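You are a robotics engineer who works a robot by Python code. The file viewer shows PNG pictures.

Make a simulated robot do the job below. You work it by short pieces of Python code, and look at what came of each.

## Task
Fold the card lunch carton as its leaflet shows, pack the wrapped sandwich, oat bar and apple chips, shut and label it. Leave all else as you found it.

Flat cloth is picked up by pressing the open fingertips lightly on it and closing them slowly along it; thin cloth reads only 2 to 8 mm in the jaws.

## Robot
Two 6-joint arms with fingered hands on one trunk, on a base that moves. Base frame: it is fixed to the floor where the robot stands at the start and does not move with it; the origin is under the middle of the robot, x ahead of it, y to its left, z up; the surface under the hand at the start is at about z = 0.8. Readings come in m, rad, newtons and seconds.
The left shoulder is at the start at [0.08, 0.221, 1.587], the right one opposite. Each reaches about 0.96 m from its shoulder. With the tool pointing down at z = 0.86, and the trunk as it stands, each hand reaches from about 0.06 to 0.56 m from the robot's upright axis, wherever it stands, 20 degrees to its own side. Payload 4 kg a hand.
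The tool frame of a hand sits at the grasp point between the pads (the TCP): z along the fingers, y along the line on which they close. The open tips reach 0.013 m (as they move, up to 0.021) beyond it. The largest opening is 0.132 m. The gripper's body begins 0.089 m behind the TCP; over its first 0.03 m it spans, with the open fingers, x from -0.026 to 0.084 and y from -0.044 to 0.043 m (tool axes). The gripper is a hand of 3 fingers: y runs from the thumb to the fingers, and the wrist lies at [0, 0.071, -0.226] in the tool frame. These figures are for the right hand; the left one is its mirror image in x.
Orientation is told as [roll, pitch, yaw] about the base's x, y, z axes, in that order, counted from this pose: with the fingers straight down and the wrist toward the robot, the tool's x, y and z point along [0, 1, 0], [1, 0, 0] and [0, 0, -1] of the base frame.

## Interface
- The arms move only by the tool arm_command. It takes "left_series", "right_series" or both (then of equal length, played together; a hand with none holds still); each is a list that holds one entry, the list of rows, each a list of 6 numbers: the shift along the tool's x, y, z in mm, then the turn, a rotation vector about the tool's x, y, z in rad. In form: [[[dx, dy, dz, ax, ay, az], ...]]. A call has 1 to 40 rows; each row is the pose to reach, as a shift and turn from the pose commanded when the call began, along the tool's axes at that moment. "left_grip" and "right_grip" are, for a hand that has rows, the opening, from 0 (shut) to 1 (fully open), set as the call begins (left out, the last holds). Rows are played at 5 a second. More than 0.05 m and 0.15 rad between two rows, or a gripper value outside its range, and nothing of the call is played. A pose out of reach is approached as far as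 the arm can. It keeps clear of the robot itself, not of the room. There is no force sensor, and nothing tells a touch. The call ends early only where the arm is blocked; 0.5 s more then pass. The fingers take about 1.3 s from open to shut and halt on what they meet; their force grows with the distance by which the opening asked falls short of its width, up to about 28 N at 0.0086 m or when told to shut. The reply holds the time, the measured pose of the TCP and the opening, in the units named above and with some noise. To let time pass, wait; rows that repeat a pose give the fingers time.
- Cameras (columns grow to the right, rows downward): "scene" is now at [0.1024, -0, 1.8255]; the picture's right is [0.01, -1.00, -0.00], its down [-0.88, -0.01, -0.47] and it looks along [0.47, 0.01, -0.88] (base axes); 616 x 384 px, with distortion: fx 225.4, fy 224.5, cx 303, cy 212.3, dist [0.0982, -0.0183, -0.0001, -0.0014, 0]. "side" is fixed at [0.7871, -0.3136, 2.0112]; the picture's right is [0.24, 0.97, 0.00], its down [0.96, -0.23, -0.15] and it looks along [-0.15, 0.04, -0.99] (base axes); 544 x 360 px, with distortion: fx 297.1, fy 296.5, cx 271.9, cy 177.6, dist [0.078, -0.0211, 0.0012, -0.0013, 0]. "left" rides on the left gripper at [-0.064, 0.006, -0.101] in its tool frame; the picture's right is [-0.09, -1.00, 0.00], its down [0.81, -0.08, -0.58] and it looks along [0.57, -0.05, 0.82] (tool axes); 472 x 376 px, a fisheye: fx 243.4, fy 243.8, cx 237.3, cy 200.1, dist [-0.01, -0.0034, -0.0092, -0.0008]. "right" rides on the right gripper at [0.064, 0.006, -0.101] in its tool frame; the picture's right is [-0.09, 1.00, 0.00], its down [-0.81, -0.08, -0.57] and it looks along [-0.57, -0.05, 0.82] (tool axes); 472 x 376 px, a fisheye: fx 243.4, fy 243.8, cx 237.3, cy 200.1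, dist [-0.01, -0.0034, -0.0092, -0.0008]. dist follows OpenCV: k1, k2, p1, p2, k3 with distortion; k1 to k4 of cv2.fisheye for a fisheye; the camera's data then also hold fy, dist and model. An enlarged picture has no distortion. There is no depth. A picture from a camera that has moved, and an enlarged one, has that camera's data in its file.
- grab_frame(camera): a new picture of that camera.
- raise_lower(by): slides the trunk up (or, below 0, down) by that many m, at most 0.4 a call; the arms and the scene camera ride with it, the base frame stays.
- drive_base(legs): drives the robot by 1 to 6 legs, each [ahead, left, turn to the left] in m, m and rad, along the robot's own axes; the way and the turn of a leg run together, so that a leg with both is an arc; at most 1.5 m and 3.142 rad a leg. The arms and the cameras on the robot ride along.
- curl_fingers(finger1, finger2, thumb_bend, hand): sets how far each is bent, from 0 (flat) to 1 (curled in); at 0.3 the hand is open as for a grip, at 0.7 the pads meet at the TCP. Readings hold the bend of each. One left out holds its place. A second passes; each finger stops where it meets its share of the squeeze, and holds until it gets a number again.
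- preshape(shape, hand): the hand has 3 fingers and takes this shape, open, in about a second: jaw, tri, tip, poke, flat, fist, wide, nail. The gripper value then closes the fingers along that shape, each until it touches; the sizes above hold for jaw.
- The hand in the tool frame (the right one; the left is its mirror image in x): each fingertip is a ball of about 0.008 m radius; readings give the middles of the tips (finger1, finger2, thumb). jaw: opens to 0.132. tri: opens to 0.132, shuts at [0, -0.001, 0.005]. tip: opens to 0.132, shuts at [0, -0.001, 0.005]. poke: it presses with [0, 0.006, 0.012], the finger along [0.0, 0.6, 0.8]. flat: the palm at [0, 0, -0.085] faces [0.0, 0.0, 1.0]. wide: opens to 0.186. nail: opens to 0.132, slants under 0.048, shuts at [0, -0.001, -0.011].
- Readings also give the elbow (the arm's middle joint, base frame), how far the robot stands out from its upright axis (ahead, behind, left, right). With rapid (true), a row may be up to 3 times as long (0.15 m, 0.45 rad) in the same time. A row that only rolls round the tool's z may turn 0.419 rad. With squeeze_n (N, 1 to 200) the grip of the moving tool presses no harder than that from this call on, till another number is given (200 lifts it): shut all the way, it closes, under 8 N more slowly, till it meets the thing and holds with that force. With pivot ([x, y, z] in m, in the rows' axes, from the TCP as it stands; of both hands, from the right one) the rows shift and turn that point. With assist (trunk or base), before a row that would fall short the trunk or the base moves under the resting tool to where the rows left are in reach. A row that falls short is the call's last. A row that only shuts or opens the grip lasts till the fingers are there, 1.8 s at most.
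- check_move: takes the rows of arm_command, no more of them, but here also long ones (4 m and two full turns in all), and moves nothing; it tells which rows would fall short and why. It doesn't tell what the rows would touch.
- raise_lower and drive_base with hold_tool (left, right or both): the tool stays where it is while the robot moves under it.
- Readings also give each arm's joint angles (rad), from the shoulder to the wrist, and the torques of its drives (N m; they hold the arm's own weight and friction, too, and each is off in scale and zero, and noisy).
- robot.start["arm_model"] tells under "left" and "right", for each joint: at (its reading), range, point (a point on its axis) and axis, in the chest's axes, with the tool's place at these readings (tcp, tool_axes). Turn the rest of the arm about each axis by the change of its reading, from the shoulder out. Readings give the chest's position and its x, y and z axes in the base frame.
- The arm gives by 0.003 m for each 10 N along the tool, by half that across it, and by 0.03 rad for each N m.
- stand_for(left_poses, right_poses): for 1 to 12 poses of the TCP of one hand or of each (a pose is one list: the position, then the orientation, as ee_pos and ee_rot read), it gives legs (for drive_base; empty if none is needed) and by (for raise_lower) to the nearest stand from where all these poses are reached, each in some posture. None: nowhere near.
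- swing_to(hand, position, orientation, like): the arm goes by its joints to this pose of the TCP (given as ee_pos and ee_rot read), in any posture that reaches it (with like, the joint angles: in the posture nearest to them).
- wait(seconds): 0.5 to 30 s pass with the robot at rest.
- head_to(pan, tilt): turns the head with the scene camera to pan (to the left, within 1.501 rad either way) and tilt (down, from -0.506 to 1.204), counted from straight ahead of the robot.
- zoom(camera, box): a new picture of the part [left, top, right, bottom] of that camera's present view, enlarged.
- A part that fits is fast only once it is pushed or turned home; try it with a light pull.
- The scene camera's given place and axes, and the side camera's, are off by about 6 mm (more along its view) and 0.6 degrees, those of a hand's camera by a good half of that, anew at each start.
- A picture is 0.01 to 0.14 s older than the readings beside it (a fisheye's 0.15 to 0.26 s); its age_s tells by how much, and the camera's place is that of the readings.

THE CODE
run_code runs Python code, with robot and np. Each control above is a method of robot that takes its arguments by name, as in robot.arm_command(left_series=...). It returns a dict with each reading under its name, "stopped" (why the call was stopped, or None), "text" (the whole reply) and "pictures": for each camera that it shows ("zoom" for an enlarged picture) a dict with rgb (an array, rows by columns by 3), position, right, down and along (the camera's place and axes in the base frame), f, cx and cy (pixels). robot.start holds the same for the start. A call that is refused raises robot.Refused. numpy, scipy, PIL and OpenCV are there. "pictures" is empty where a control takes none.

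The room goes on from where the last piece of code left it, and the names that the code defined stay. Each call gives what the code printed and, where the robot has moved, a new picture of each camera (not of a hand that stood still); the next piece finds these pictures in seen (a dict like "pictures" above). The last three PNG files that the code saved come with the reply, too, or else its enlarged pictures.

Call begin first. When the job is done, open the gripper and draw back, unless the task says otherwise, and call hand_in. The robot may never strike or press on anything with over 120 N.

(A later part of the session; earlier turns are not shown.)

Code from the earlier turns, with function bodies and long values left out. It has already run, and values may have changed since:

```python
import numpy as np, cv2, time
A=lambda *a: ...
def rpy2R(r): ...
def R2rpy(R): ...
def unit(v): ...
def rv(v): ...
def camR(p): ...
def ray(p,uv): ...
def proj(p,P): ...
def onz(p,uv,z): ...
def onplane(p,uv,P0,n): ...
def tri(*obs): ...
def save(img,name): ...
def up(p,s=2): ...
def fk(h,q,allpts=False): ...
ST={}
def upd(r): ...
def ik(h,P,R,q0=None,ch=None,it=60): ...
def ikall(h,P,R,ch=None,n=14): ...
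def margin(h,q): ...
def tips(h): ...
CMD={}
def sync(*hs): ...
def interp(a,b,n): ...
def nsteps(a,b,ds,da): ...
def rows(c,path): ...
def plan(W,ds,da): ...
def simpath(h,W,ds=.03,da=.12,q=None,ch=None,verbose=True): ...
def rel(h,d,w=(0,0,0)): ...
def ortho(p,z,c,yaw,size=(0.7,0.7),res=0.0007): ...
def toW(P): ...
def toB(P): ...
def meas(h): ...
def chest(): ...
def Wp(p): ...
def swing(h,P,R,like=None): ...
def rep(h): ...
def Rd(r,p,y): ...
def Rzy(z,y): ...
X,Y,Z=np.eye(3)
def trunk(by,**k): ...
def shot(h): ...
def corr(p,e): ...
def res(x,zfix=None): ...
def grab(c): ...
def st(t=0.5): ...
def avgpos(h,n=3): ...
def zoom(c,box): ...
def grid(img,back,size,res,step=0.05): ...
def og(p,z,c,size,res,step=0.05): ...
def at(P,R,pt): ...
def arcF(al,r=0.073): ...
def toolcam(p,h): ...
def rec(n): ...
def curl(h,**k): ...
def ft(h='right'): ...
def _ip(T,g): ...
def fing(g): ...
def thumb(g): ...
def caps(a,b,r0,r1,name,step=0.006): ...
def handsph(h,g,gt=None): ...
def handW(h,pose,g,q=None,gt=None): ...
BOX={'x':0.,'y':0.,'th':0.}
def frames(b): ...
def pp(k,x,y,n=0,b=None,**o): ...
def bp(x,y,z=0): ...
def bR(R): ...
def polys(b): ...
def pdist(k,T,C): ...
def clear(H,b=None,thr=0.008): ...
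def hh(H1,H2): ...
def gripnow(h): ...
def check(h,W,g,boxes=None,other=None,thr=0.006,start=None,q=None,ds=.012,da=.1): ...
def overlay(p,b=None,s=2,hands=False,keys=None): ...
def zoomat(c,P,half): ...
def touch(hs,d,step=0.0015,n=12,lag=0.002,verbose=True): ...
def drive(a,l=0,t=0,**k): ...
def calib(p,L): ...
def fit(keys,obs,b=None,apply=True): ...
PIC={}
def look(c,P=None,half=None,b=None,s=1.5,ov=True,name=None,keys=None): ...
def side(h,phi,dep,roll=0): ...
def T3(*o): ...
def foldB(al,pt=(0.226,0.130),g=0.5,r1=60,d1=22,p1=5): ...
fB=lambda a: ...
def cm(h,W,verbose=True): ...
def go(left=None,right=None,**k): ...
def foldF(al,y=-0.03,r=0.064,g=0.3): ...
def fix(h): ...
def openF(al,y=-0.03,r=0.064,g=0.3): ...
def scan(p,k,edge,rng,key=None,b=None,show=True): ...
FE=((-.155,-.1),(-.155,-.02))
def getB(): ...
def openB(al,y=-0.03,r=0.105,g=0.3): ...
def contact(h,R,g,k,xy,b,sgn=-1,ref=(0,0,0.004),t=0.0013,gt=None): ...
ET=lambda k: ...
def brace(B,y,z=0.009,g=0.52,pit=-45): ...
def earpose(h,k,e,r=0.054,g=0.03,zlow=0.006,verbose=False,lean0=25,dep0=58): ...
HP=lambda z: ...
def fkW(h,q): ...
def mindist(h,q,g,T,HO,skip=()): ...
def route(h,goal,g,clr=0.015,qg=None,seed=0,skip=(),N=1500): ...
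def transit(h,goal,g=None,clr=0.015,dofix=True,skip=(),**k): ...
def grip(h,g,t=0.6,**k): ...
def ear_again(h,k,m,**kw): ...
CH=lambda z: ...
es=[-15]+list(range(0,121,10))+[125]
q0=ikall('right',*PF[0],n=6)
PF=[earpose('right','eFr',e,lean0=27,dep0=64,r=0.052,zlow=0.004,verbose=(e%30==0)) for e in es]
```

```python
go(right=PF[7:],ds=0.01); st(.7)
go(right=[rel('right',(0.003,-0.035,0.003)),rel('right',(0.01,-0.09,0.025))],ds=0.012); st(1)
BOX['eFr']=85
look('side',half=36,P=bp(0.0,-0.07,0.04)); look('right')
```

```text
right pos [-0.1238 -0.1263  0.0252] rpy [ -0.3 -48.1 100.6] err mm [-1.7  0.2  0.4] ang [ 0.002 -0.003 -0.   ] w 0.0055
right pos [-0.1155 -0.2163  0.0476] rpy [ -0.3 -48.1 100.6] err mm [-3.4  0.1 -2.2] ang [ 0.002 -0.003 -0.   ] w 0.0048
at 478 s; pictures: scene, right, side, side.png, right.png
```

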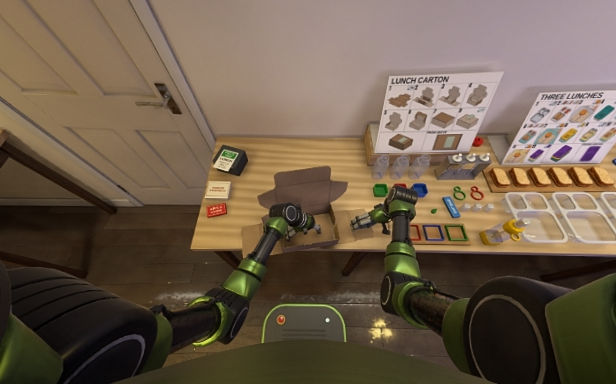

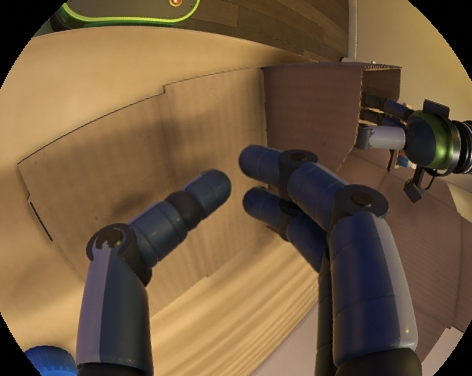

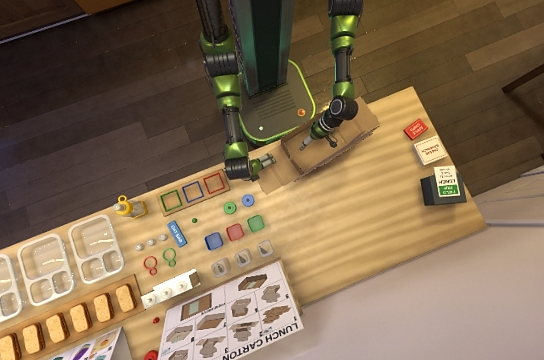

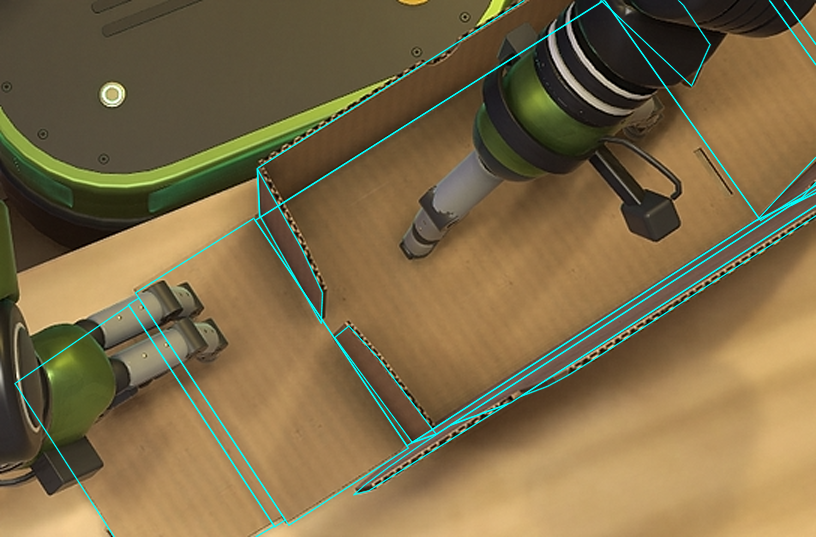

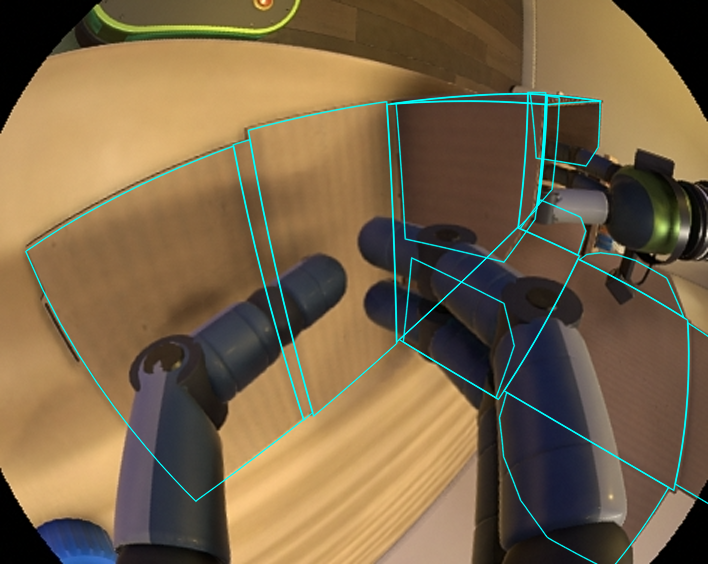

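```python
BOX['eFr']=86
go(left=CH(0.11),quiet=True); grip('left',0.03,1.0)
BOX['B']=getB()
B0=BOX['B']; BOX['B']=85
es=[-2]+list(range(20,121,10))+[126]
PB=[earpose('left','eBl',e,lean0=8,dep0=47,r=0.051) for e in es]; BOX['B']=B0
transit('left',PB[0],0.03)
BR=brace(86,0.0,pit=-42)
grip('right',.52)
transit('right',(BR[0]+bR(np.eye(3))@A(-0.014,0.0,0.04),BR[1]),.52)
go(right=(BR[0]+A(0,0,0.012),BR[1]),ds=.01,quiet=True); go(right=(BR[0]-0.006*Z,BR[1]),ds=.005); st(.5); print(tips('right'))
BOX['B']=getB()
check('left',PB,.03,boxes=[{'eBl':max(e,14),'B':86} for e in es],ds=1,da=1)
look('left')
```

```text
B = 82.8 score 22.9 / 1.5
left pos [-0.0479  0.1669  0.0265] rpy [-11.1 -42.5 -72. ] err mm [ 1.  -0.7  0.2] ang [-0.     0.002  0.003] w 0.0047
  q [ 0.13  0.3   0.    1.07  0.06 -1.51 -1.51] 46 rows
right pos [-0.0967 -0.01    0.0806] rpy [ -0.1 -42.2  10.4] err mm [-0.6  2.8 -0.4] ang [-0.    -0.003 -0.001] w 0.0687
  q [-0.56 -0.02  0.    1.65 -0.02 -1.59  0.37] 30 rows
right pos [-0.0837 -0.0083  0.0392] rpy [ -0.2 -41.7  10.5] err mm [-1.4  2.   4.2] ang [-0.004  0.005 -0.001] w 0.0648
[[-0.0507  0.0085  0.0651]
 [-0.0475 -0.0153  0.0661]
 [-0.1103 -0.0148  0.0112]]
B = 82.8 score 23.3 / 1.9
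left ikerr 0.0000 margin 0.49 jump 0.08 q [-0.01  0.02  0.    1.41  0.14 -1.4  -1.39] hands 42 fprox/cam {'fmid-eBl': '2@1', 'ftip-eBl': '-0@12', 'ttip-ol': '6@2', 'ttip-base': '6@11'}
at 511 s; pictures: scene, right, left, side, left.png
```

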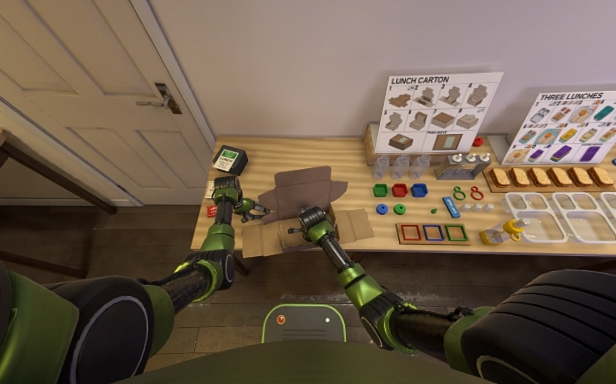

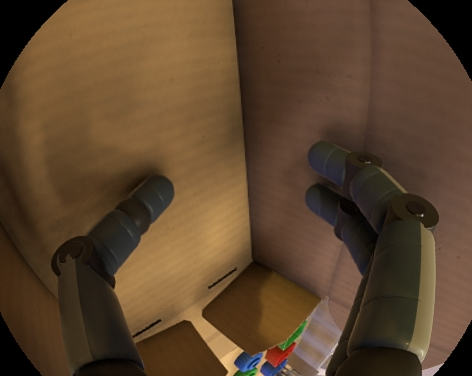

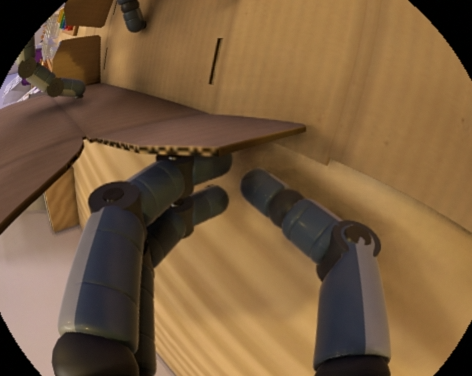

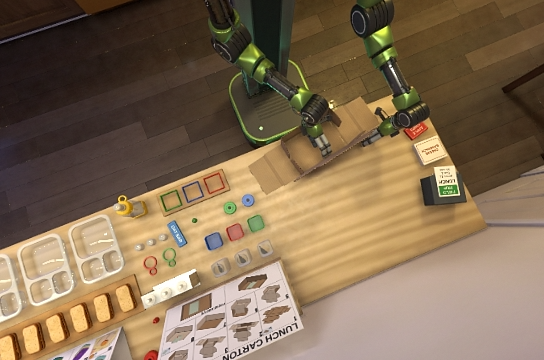

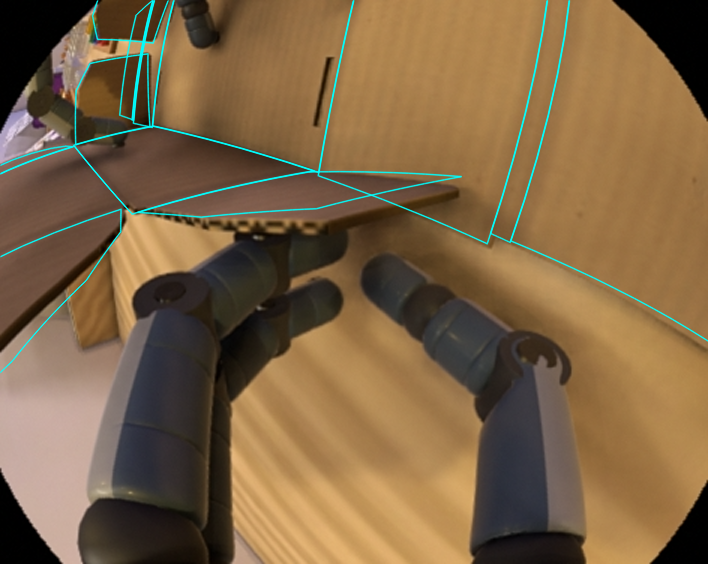

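```python
go(left=[earpose('left','eBl',10,lean0=8,dep0=47,r=0.051)]+PB[1:5],ds=0.01); st(.5)
look('left',b={**BOX,'eBl':50,'B':86},name='a')
go(left=PB[5:],ds=0.01); st(.7)
go(left=[rel('left',(-0.003,0.035,0.003)),rel('left',(-0.015,0.09,0.025))],ds=0.012); st(1)
BOX['eBl']=86
look('side',half=36,P=bp(0.0,0.07,0.04)); look('left')
```

```text
left pos [-0.0971  0.1601  0.0274] rpy [ -5.3 -47.4 -76. ] err mm [-1.7  0.7  0.6] ang [ 0.008  0.    -0.004] w 0.0046
left pos [-0.1141  0.0915  0.0262] rpy [  0.2 -47.8 -80.2] err mm [-0.6 -1.1 -0.6] ang [ 0.003 -0.001 -0.007] w 0.0044
left pos [-0.1305  0.1828  0.0512] rpy [  0.2 -48.  -80.1] err mm [-2.   0.2 -0.6] ang [ 0.    -0.002 -0.006] w 0.0051
at 521 s; pictures: scene, right, left, side, a.png, side.png, left.png
```

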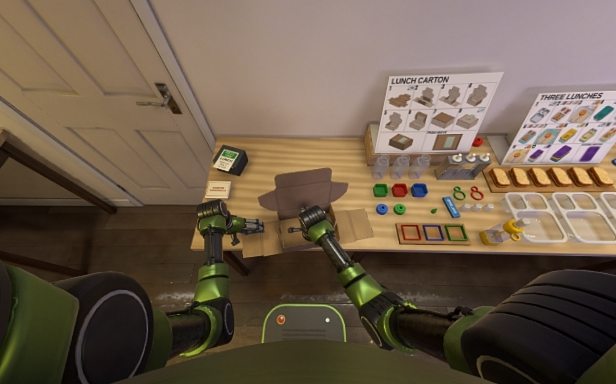

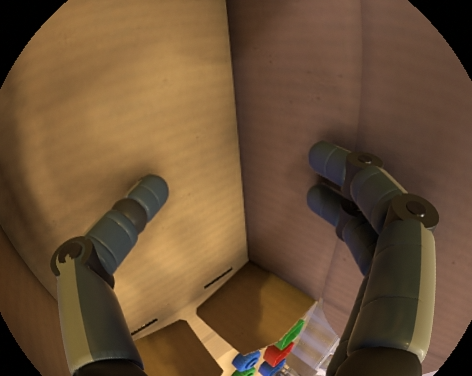

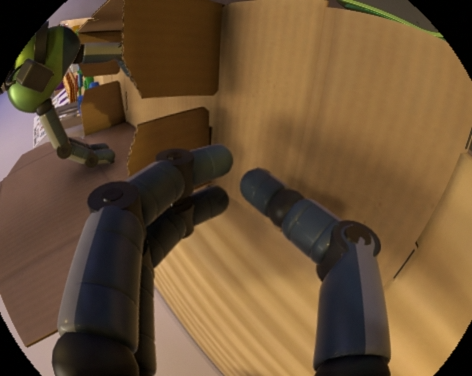

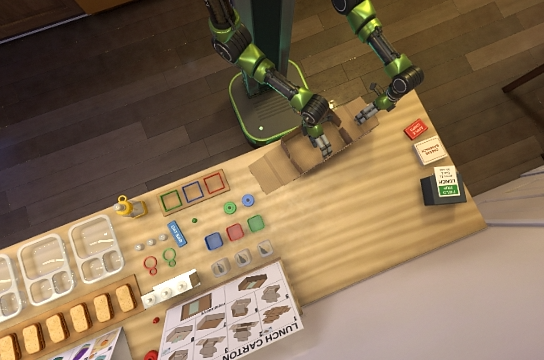

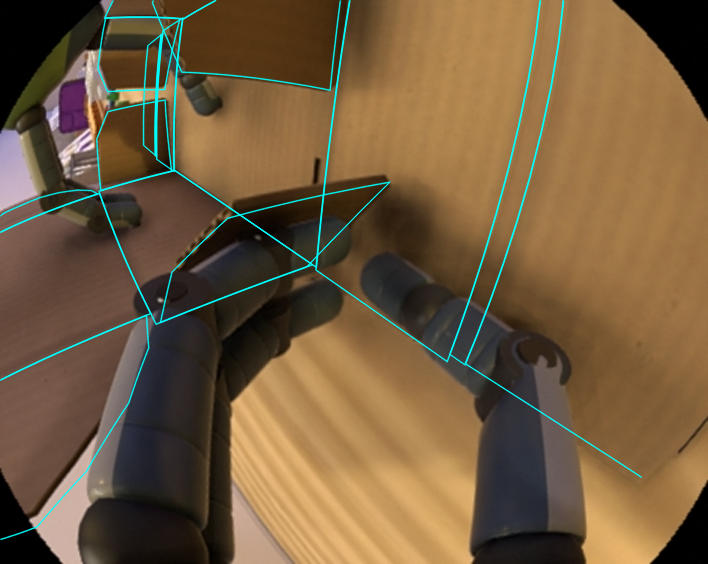

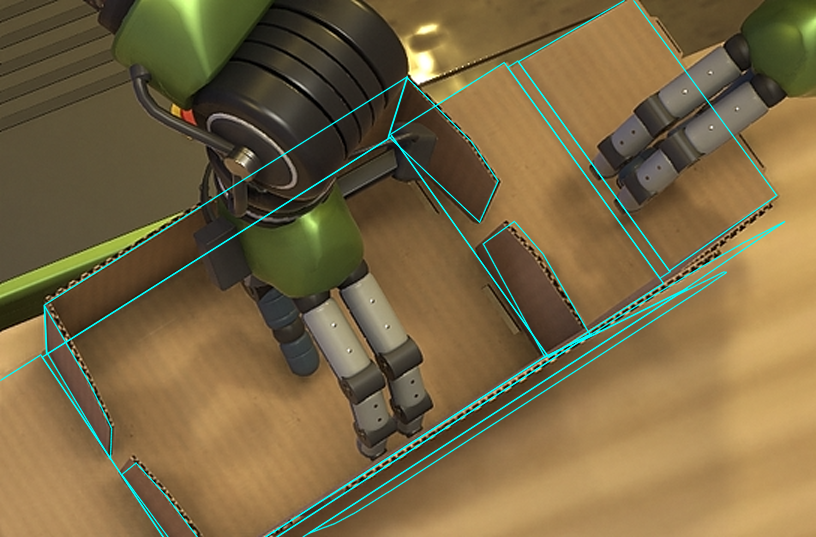

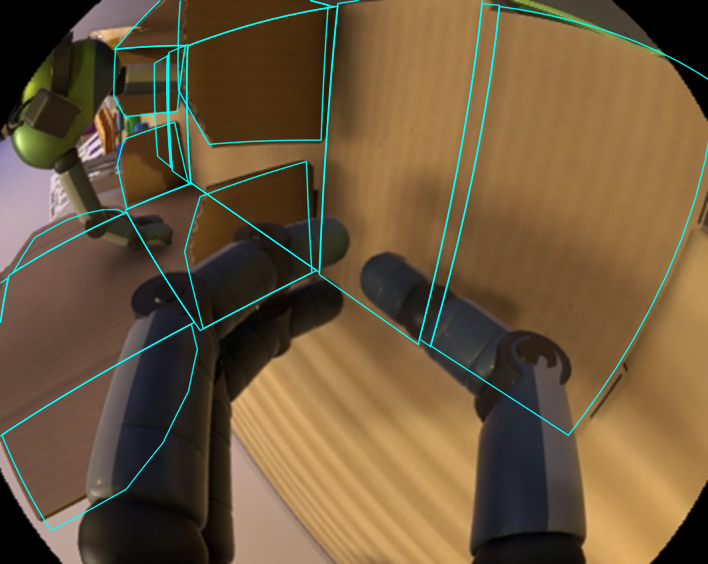

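```python
BOX.update(eBl=87.5,fl=6); BOX['B']=getB()
ear_again('left','eFl',122,lean0=6,dep0=47,r=0.05)
BOX['eFl']=86
look('side',half=36,P=bp(0.0,0.07,0.04)); look('left')
```

```text
B = 84.5 score 23.5 / 1.8
left ikerr 0.0000 margin 0.58 jump 0.15 q [-0.03 -0.11  0.    1.54  0.14 -1.41 -1.38] hands 30 fprox/cam {'ttip-ol': '6@0', 'fmid-eFl': '3@2', 'ftip-eFl': '0@5', 'ttip-base': '6@5'}
at 528 s; pictures: scene, left, side, side.png, left.png
```

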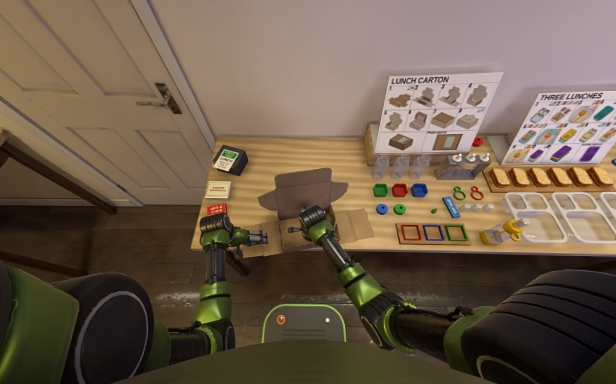

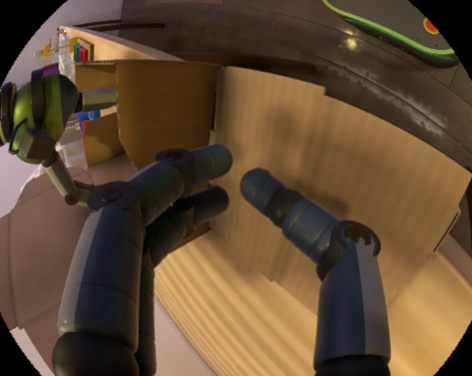

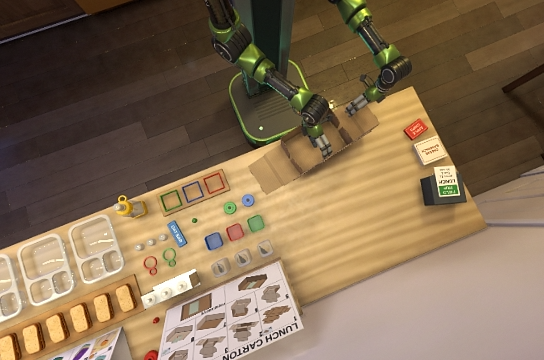

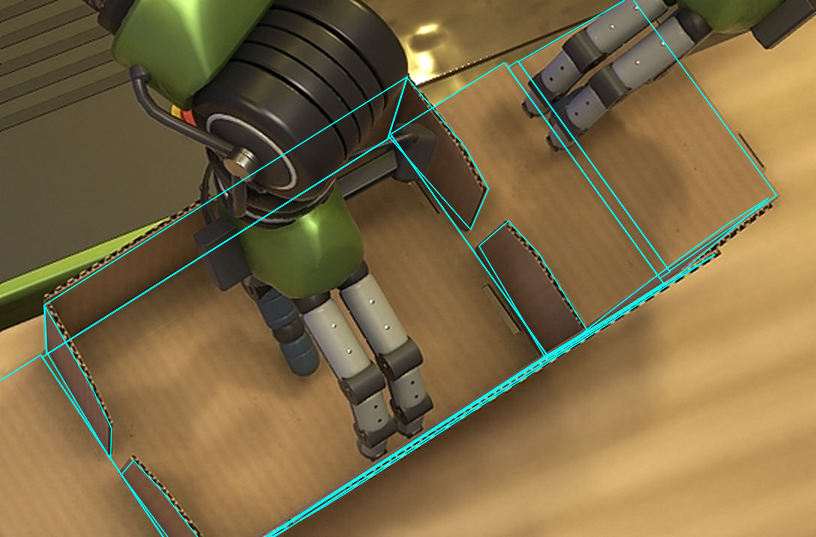

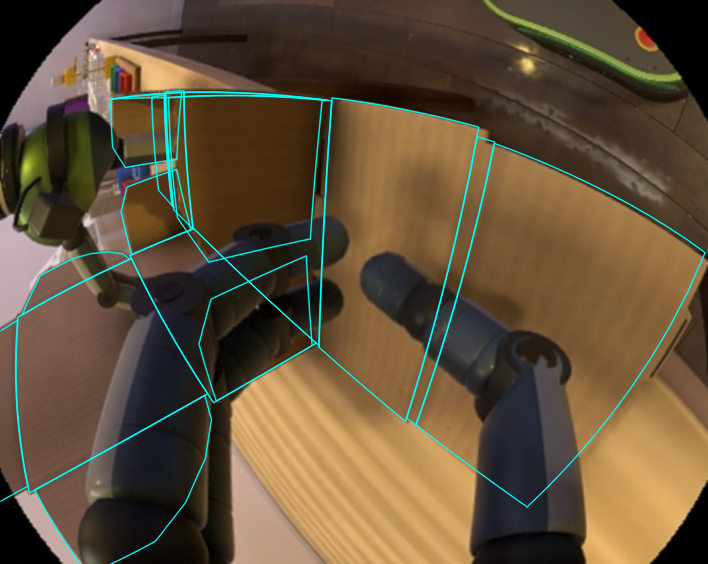

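```python
go(right=[rel('right',(-0.006,0,0.012)),rel('right',(-0.016,0,0.05))],ds=.012,quiet=True); grip('right',0.25)
go(left=rel('left',(0,0.04,0.04)),quiet=True)
RH=lambda z,y=-0.045:(bp(-0.02,y,z),bR(Rd(0,0,-90)))
transit('right',RH(0.06),0.25)
go(right=RH(0.024),quiet=True); go(right=RH(0.009),ds=.006); print(tips('right')[:,2])
def sideang(s,a):
    o=np.interp(a,[0,25,110],[0,17,90]); st_=np.interp(a,[0,25,110,185,270],[0,4,10,80,90]); return {'o'+s:o,'s'+s:st_,'i'+s:a-o-st_} if a>=0 else {'o'+s:a,'s'+s:0,'i'+s:0}
def sidepose(h,a,d=0.042,x=-0.054):
    m=1 if h=='left' else -1; s=h[0]; pit=np.interp(a,[0,60,140,200],[-72,-68,-52,-45])
    return at(pp('i'+s,x,m*(0.205+d),-0.0095,**sideang(s,a)),bR(Rd(0,pit,0)),thumb(0.3))
aa=[-5]+list(range(0,201,8))
PS=[sidepose('left',a) for a in aa]
q0=ikall('left',*PS[0],n=6); print(q0)
q=min(q0,key=lambda q:q[5]); 
for a,P in zip(aa,PS):
    q,e=ik('left',*P,q); H=handW('left',P,1.0,q,gt=0.3)
    if a%24==0 or a<0: print(a,round(e,4),q.round(2),{k:round(v*1000) for k,v in clear(H,{**BOX,**sideang('l',max(a,0))}).items()},hh(H,handW('right',meas('right'),.25,A(ST['right_joint angles']))))
```

```text
right pos [-0.1299 -0.0646  0.0619] rpy [ -0.1   0.1 -79.5] err mm [0.2 0.2 1.9] ang [0.001 0.001 0.002] w 0.0323
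  q [-0.23  0.08  0.    1.52  0.7  -1.56  1.61] 15 rows
right pos [-0.1288 -0.0646  0.0149] rpy [  0.1   0.2 -79.5] err mm [1.3 0.1 5.9] ang [ 0.003 -0.001  0.003] w 0.0333
[0.0099 0.0101 0.0113]
[array([-0.2988, -0.5324,  0.    ,  1.5885, -0.454 , -0.6036,  0.8059]), array([-0.2993, -0.5324,  0.    ,  1.5884,  2.687 ,  0.6037, -2.3349])]
-5 0.0 [-0.3  -0.53  0.    1.59 -0.45 -0.6   0.81] {} (np.float64(0.1836079011677565), 'cam/tprox')
0 0.0 [-0.29 -0.55  0.    1.64 -0.43 -0.63  0.77] {'tmid-il': 7, 'ttip-il': 1} (np.float64(0.18410597752647084), 'cam/tprox')
24 0.0 [-0.3  -0.6   0.    1.82 -0.35 -0.77  0.68] {'tmid-il': 6, 'ttip-il': 0} (np.float64(0.18401508284232268), 'cam/tprox')
48 0.0 [-0.41 -0.61  0.    1.98 -0.34 -0.97  0.74] {'tmid-il': 5, 'ttip-il': 0} (np.float64(0.17195729815231894), 'cam/palm')
72 0.0 [-0.55 -0.56  0.    2.08 -0.32 -1.2   0.81] {'tmid-il': 4, 'ttip-il': 0} (np.float64(0.14887303253369708), 'cam/palm')
96 0.0 [-0.66 -0.45  0.    2.1  -0.27 -1.42  0.86] {'tmid-il': 5, 'ttip-il': 0} (np.float64(0.11857085634709101), 'cam/box')
120 0.0 [-0.7  -0.34  0.    2.06 -0.22 -1.55  0.88] {'tmid-il': 6, 'ttip-il': 0} (np.float64(0.08989590634694197), 'cam/forearm')
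144 0.0 [-0.7  -0.27  0.    2.01 -0.15 -1.61  0.87] {'ttip-il': 0} (np.float64(0.07361543652137821), 'cam/forearm')
168 0.0 [-0.69 -0.23  0.    1.94 -0.12 -1.62  0.87] {'ttip-il': 0} (np.float64(0.05872419357781215), 'cam/box')
192 0.0 [-0.67 -0.2   0.    1.87 -0.08 -1.61  0.86] {'tmid-F': 2, 'ttip-F': 2, 'ttip-il': 0} (np.float64(0.04406617447119837), 'cam/box')
at 540 s; pictures: scene, right, left, side
```

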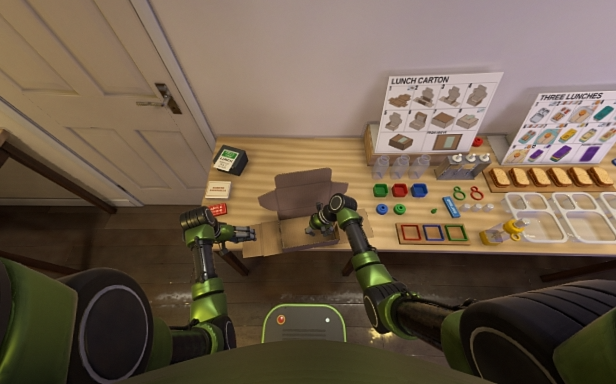

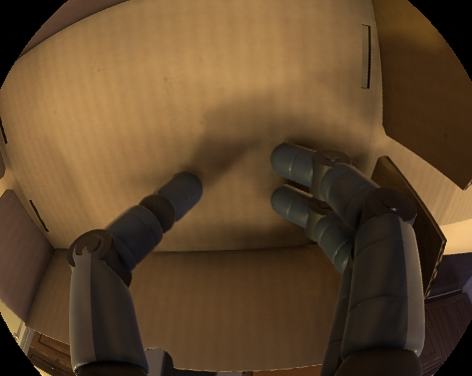

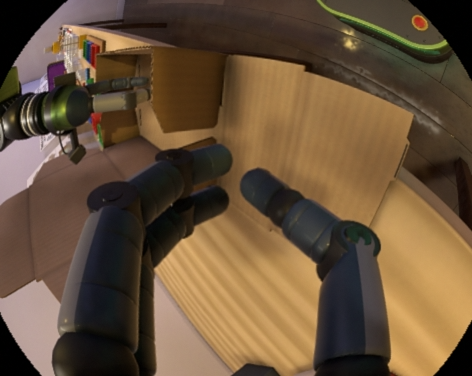

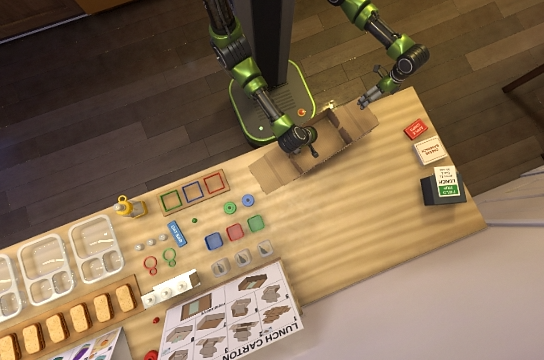

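```python
grip('left',0.3)
def sidepose(h,a,d=0.042,x=-0.054):
    m=1 if h=='left' else -1; s=h[0]; pit=np.interp(a,[0,60,140,200],[-68,-60,-48,-42]); yaw=m*np.interp(a,[0,100],[12,0])
    return at(pp('i'+s,x,m*(0.205+d),-0.0095,**sideang(s,a)),bR(Rd(0,pit,yaw)),thumb(0.3))
PS=[sidepose('left',a) for a in aa]
pre=(PS[0][0]+A(-0.045,-0.012,0.0),PS[0][1])
transit('left',pre,0.3)
curl('left',finger1=0.42,finger2=0.42)
cm('left',PS)
go(left=PS[0],ds=0.01); print(tips('left'))
look('left')
```

```text
left pos [-0.254   0.2057  0.0087] rpy [  0.2 -67.8  22.1] err mm [ 0.3 -0.   0.1] ang [-0.     0.004 -0.003] w 0.04
  q [-0.72 -0.55  0.    1.65 -0.55 -0.94  1.42] 42 rows
{'finger1': 0.42, 'finger2': 0.42} [[-0.0116, 0.054, 0.0054], [0.012, 0.0536, 0.0055], [0.0, -0.0293, 0.0039]] [0.42, 0.42, 0.58] None
left every row is in reach
left pos [-0.2097  0.2164  0.0074] rpy [  0.1 -67.8  22.2] err mm [-0.4 -1.3 -1.2] ang [-0.001  0.004 -0.002] w 0.0684
[[-0.1818  0.2153  0.0553]
 [-0.1908  0.2371  0.0549]
 [-0.2166  0.2136 -0.0212]]
at 556 s; pictures: scene, left, side, left.png
```

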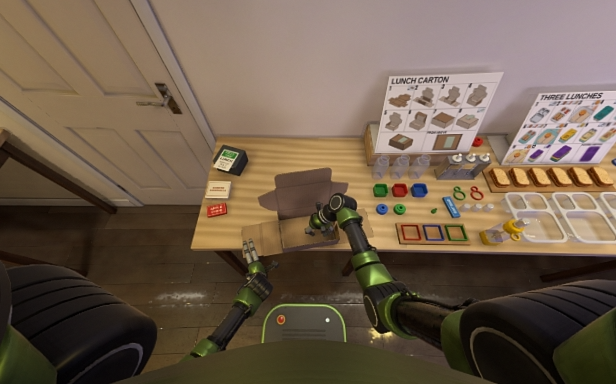

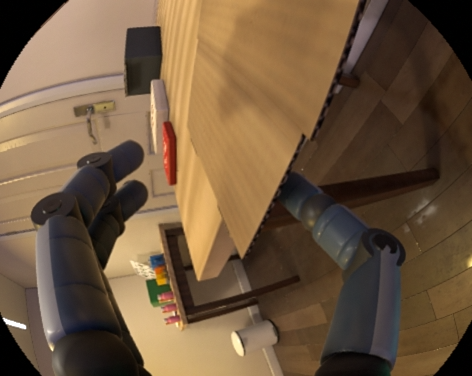

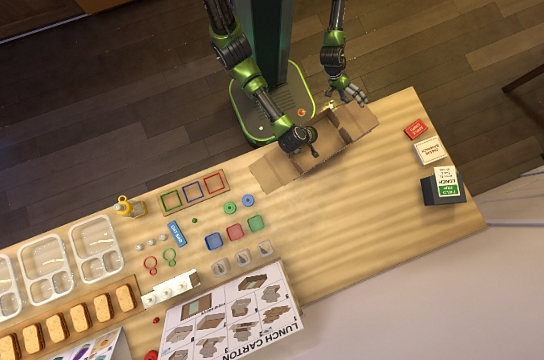

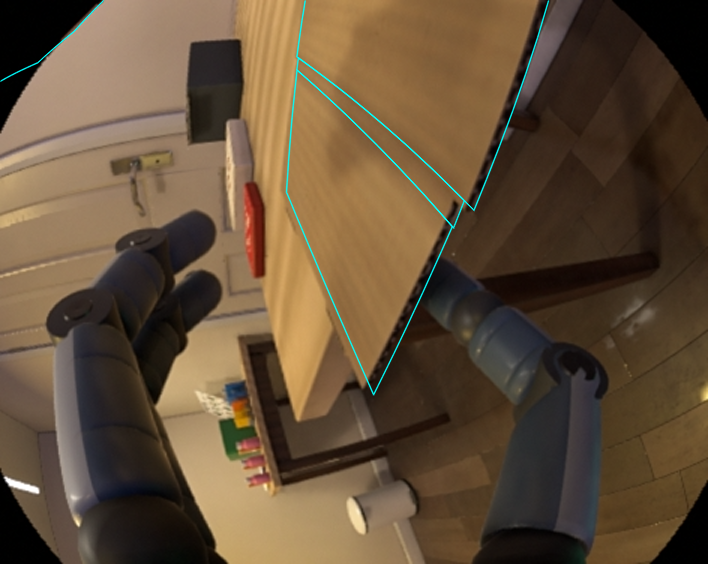

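```python
go(left=[sidepose('left',a,x=-0.054+min(a,24)/24*0.008) for a in range(0,105,8)],ds=0.012); st(.6)
b_={**BOX,**sideang('l',104)}
look('left',b=b_); look('right',b=b_); look('side',half=36,P=bp(0.0,0.07,0.06),b=b_)
```

```text
left pos [-0.1718  0.0988  0.1546] rpy [  0.7 -53.2   9.7] err mm [ 0.6 -1.1 -0.6] ang [ 0.007  0.004 -0.001] w 0.0691
at 562 s; pictures: scene, left, side, left.png, right.png, side.png
```

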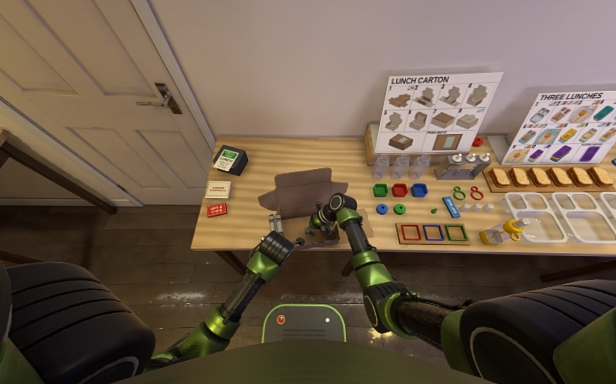

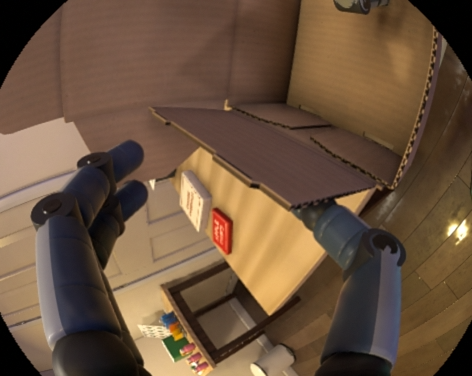

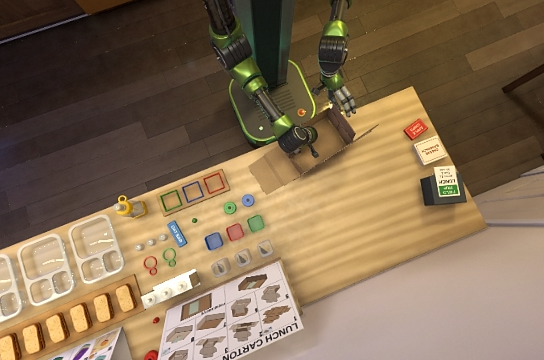

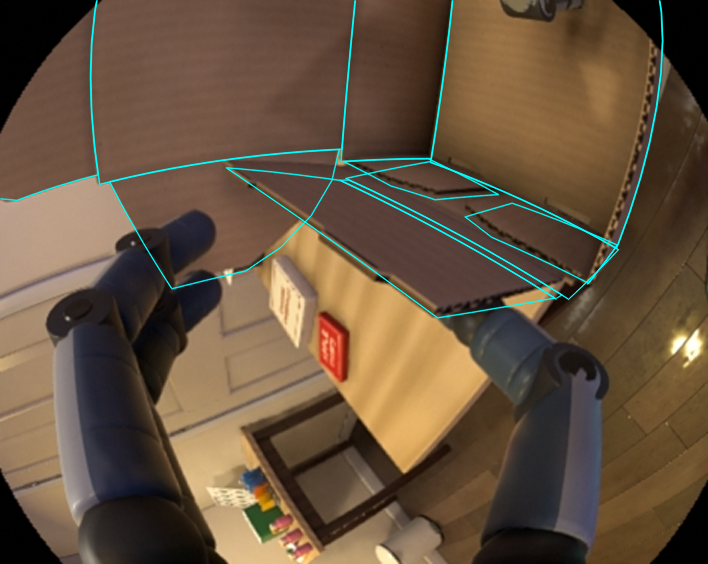

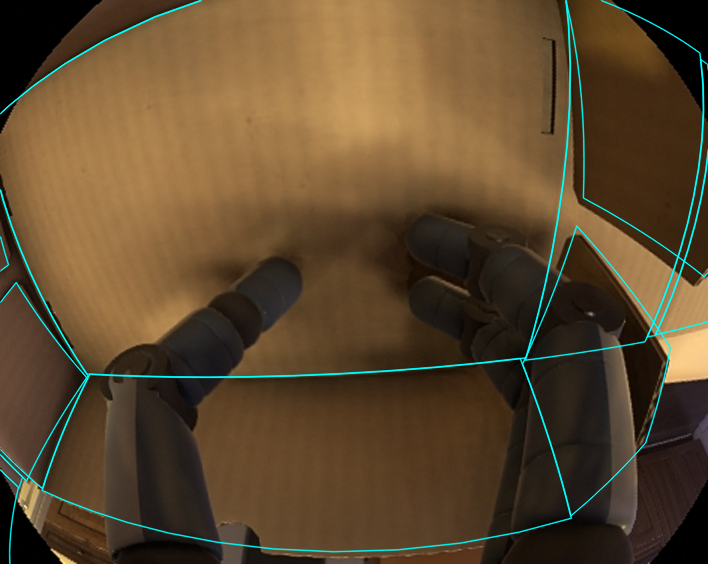

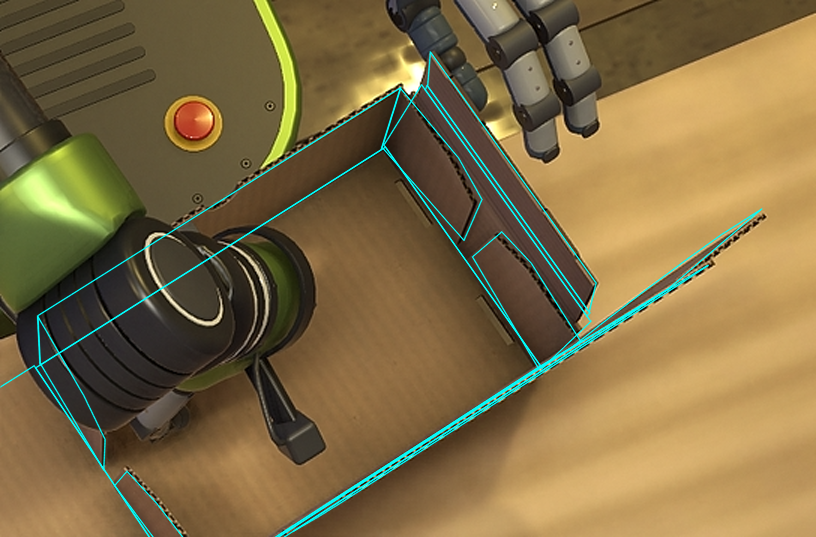

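```python
sp=lambda a: sidepose('left',a,x=-0.046)
go(left=[sp(110),sp(116)],ds=0.012); st(1)
look('left',b={**BOX,**sideang('l',116)},name='a')
go(left=[sp(a) for a in range(106,45,-10)],ds=0.015); st(1)
BOX.update(ol=55,sl=0,il=0)
look('left'); look('side',half=50,P=bp(0.0,0.03,0.06))
```

```text
left pos [-0.1666  0.0836  0.1521] rpy [  0.7 -51.5   9.7] err mm [ 2.   0.6 -1.6] ang [ 0.007  0.004 -0.003] w 0.0688
left pos [-0.1947  0.1982  0.1003] rpy [  0.3 -61.5  16.6] err mm [-0.1 -0.9 -1.5] ang [0.    0.007 0.   ] w 0.0682
at 569 s; pictures: scene, left, side, a.png, left.png, side.png
```

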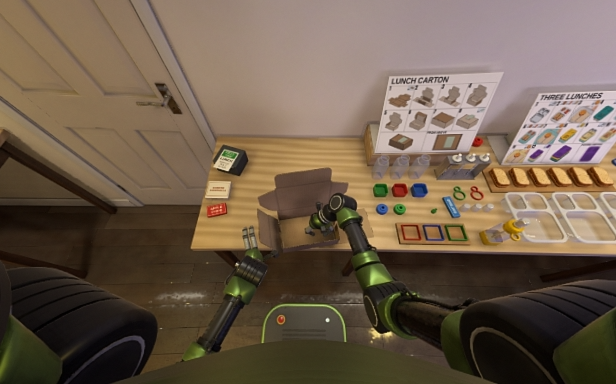

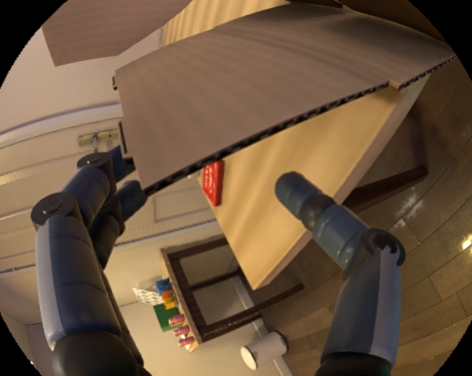

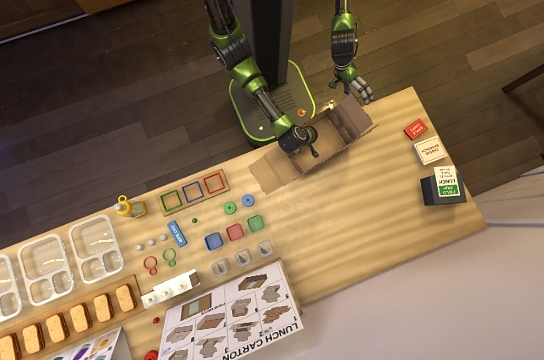

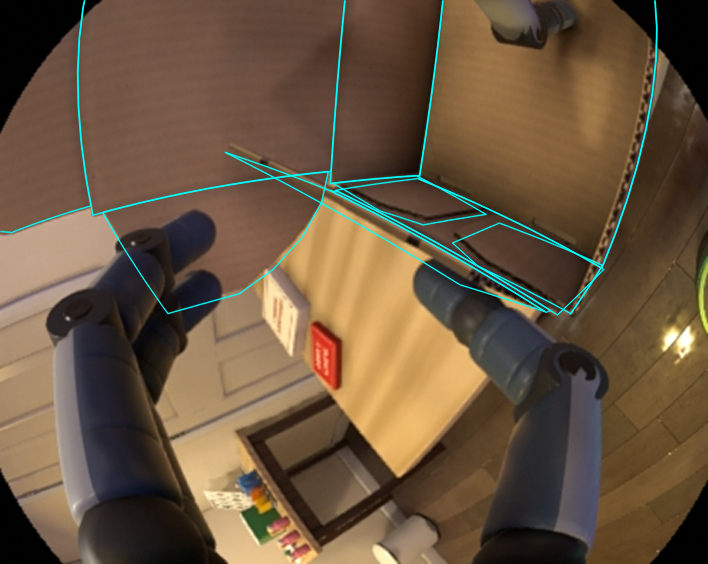

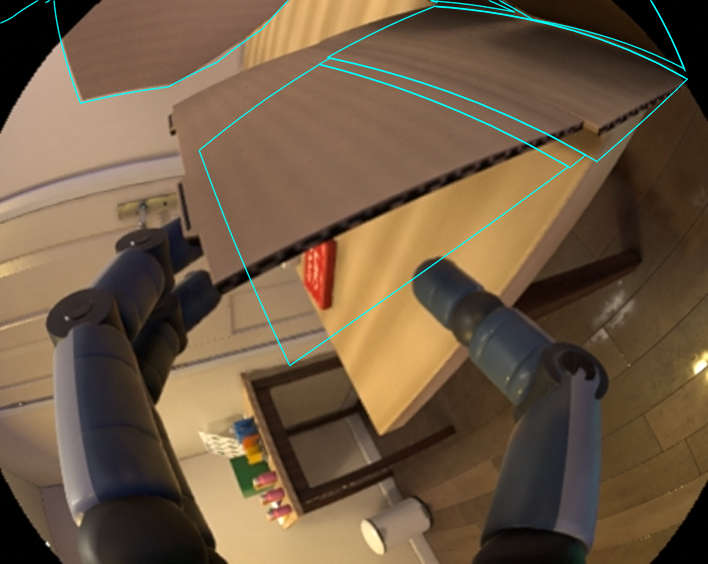

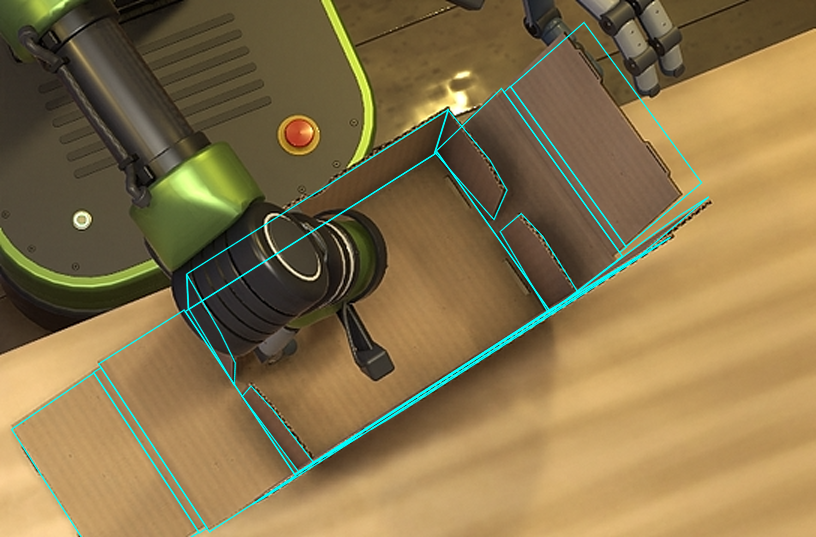

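```python
BOX.update(ol=60,sl=4,il=4,F=86)
go(left=rel('left',(-0.02,0.03,0)),quiet=True); grip('left',0.3)
go(right=RH(0.10),quiet=True)
transit('right',(A(-0.15,-0.28,0.15),Rd(0,-45,-12)),0.25)
def pinchF(y=0.0,pit=-18,r=0.052): return at(pp('F',-0.0765-r,y),bR(Rd(0,pit,0)),(0,0,0.004))
P=pinchF(0.0)
transit('left',(P[0]+A(-0.006,0,0.045),bR(Rd(0,-28,0))),0.3)
go(left=P,ds=0.012); st(.5); look('left')
```

```text
right pos [-0.1482 -0.2803  0.1498] rpy [ -0.1 -45.1 -11.7] err mm [ 1.8 -0.3 -0.2] ang [-0.001 -0.001  0.004] w 0.0337
  q [ 0.12 -0.31  0.    2.11 -0.01 -1.71  0.08] 22 rows
left pos [-0.2046 -0.0307  0.1015] rpy [  0.2 -28.   10.6] err mm [-0.1  0.9 -0.2] ang [0.003 0.    0.005] w 0.039
  q [-0.76 -0.04  0.    1.78  0.18 -1.86  1.  ] 32 rows
left pos [-0.198  -0.0296  0.0563] rpy [  0.2 -17.9  10.7] err mm [ 0.6  1.9 -0.4] ang [0.003 0.003 0.007] w 0.039
at 590 s; pictures: scene, right, left, side, left.png
```

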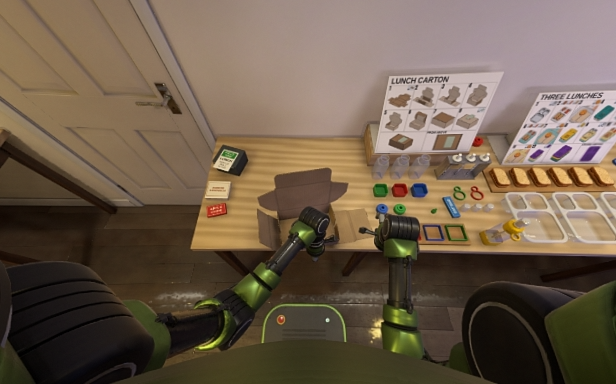

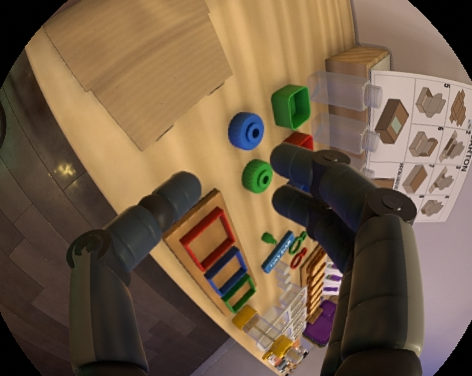

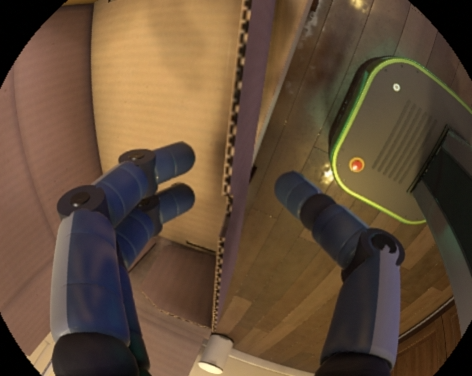

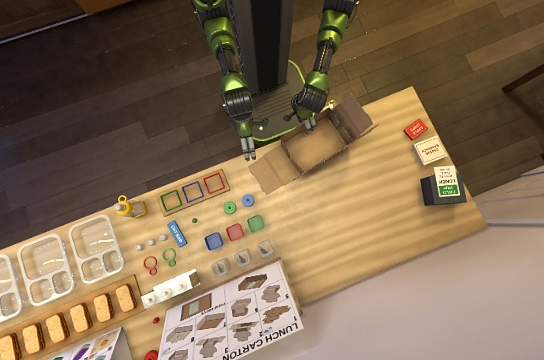

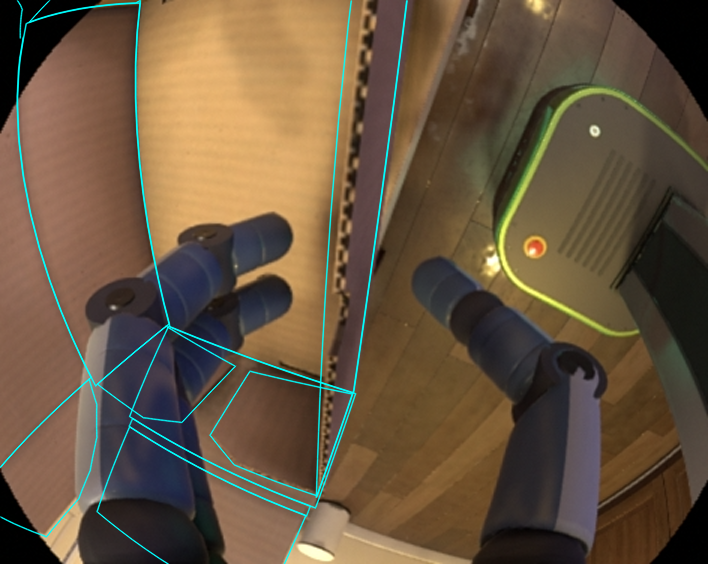

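```python
BOX['F']=scan(PIC['left'],'F',FE,np.arange(60,110,.5))
go(left=pinchF(0.0),quiet=True); grip('left',0.024,1.0); ft('left')
def carry(h,x,y,th,dth=0,n=10):
    P,R=CMD[h]; R0_=rv([0,0,np.radians(BOX['th'])]); l=R0_.T@(P-A(BOX['x'],BOX['y'],0)); Rl=R0_.T@R; W=[]
    for t in np.linspace(0,1,n+1)[1:]:
        Rt=rv([0,0,np.radians(BOX['th']+(th-BOX['th'])*t)]); W.append((A(BOX['x']+(x-BOX['x'])*t,BOX['y']+(y-BOX['y'])*t,0)+Rt@l, rv([0,0,np.radians(dth*min(1,3*t))])@Rt@Rl))
    go(**{h:W},ds=0.008,da=0.05); BOX.update(x=x,y=y,th=th)
carry('left',-0.118,0.005,-10.5,dth=-3); st(.6)
look('side',half=55,P=bp(0.0,0.0,0.04))
```

```text
F = 83.0 score 20.3 / 1.9
593.5 [[-13.0, 8.0, 4.0], [12.0, 8.0, 4.0], [-0.0, -8.0, 2.0]] [0.7, 0.7, 0.69] 0.0045
left pos [-0.2021  0.023   0.0576] rpy [  0.  -17.6 -13.1] err mm [-1.5  2.7  1.2] ang [0.001 0.006 0.007] w 0.0036
at 597 s; pictures: scene, left, side, side.png
```

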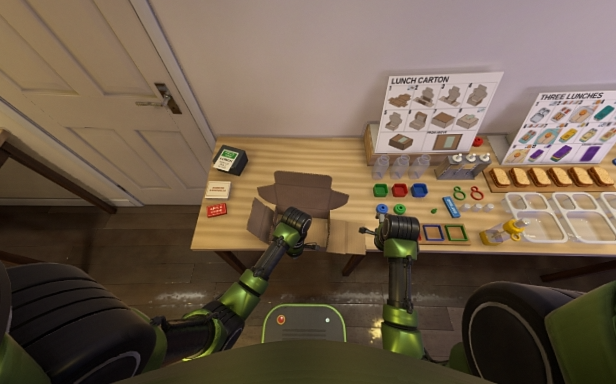

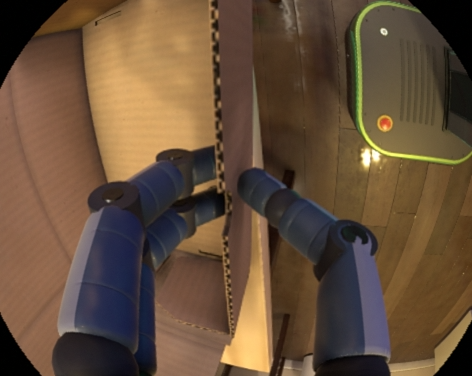

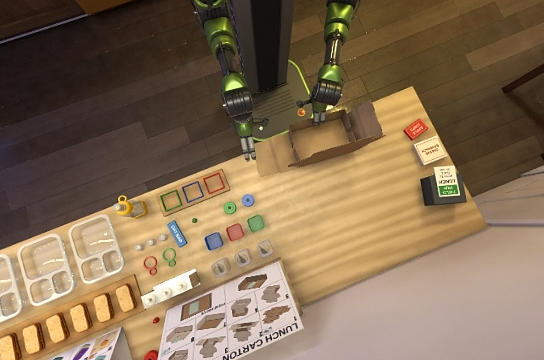

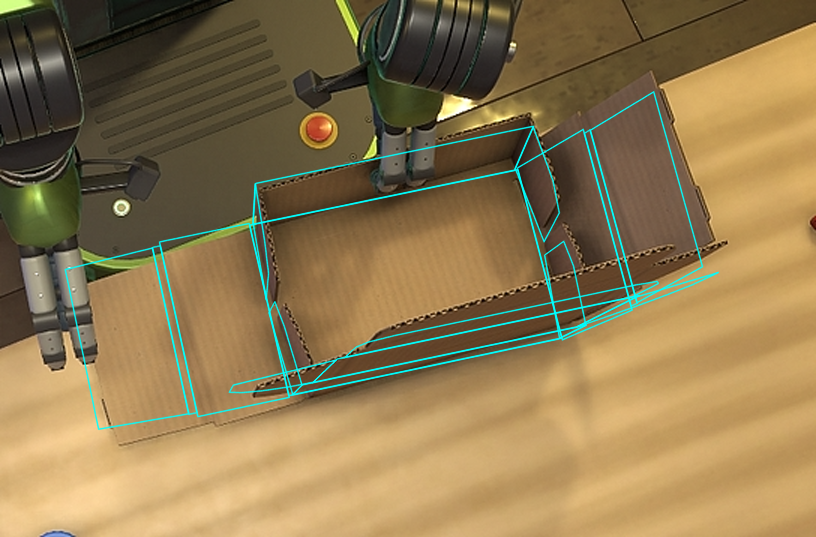

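```python
carry('left',-0.119,0.005,-14.5,n=3); BOX['th']=-10.5
grip('left',0.3,1.0)
go(left=(CMD['left'][0]+A(-0.006,0,0.05),bR(Rd(0,-30,0))),ds=0.015,quiet=True); st(.7)
look('side',half=55,P=bp(0.0,0.0,0.04)); look('left')
```

```text
left pos [-0.2003  0.0262  0.0572] rpy [ -0.2 -18.  -17.3] err mm [0.1 0.1 0.8] ang [-0.003  0.     0.003] w 0.0028
at 603 s; pictures: scene, left, side, side.png, left.png
```

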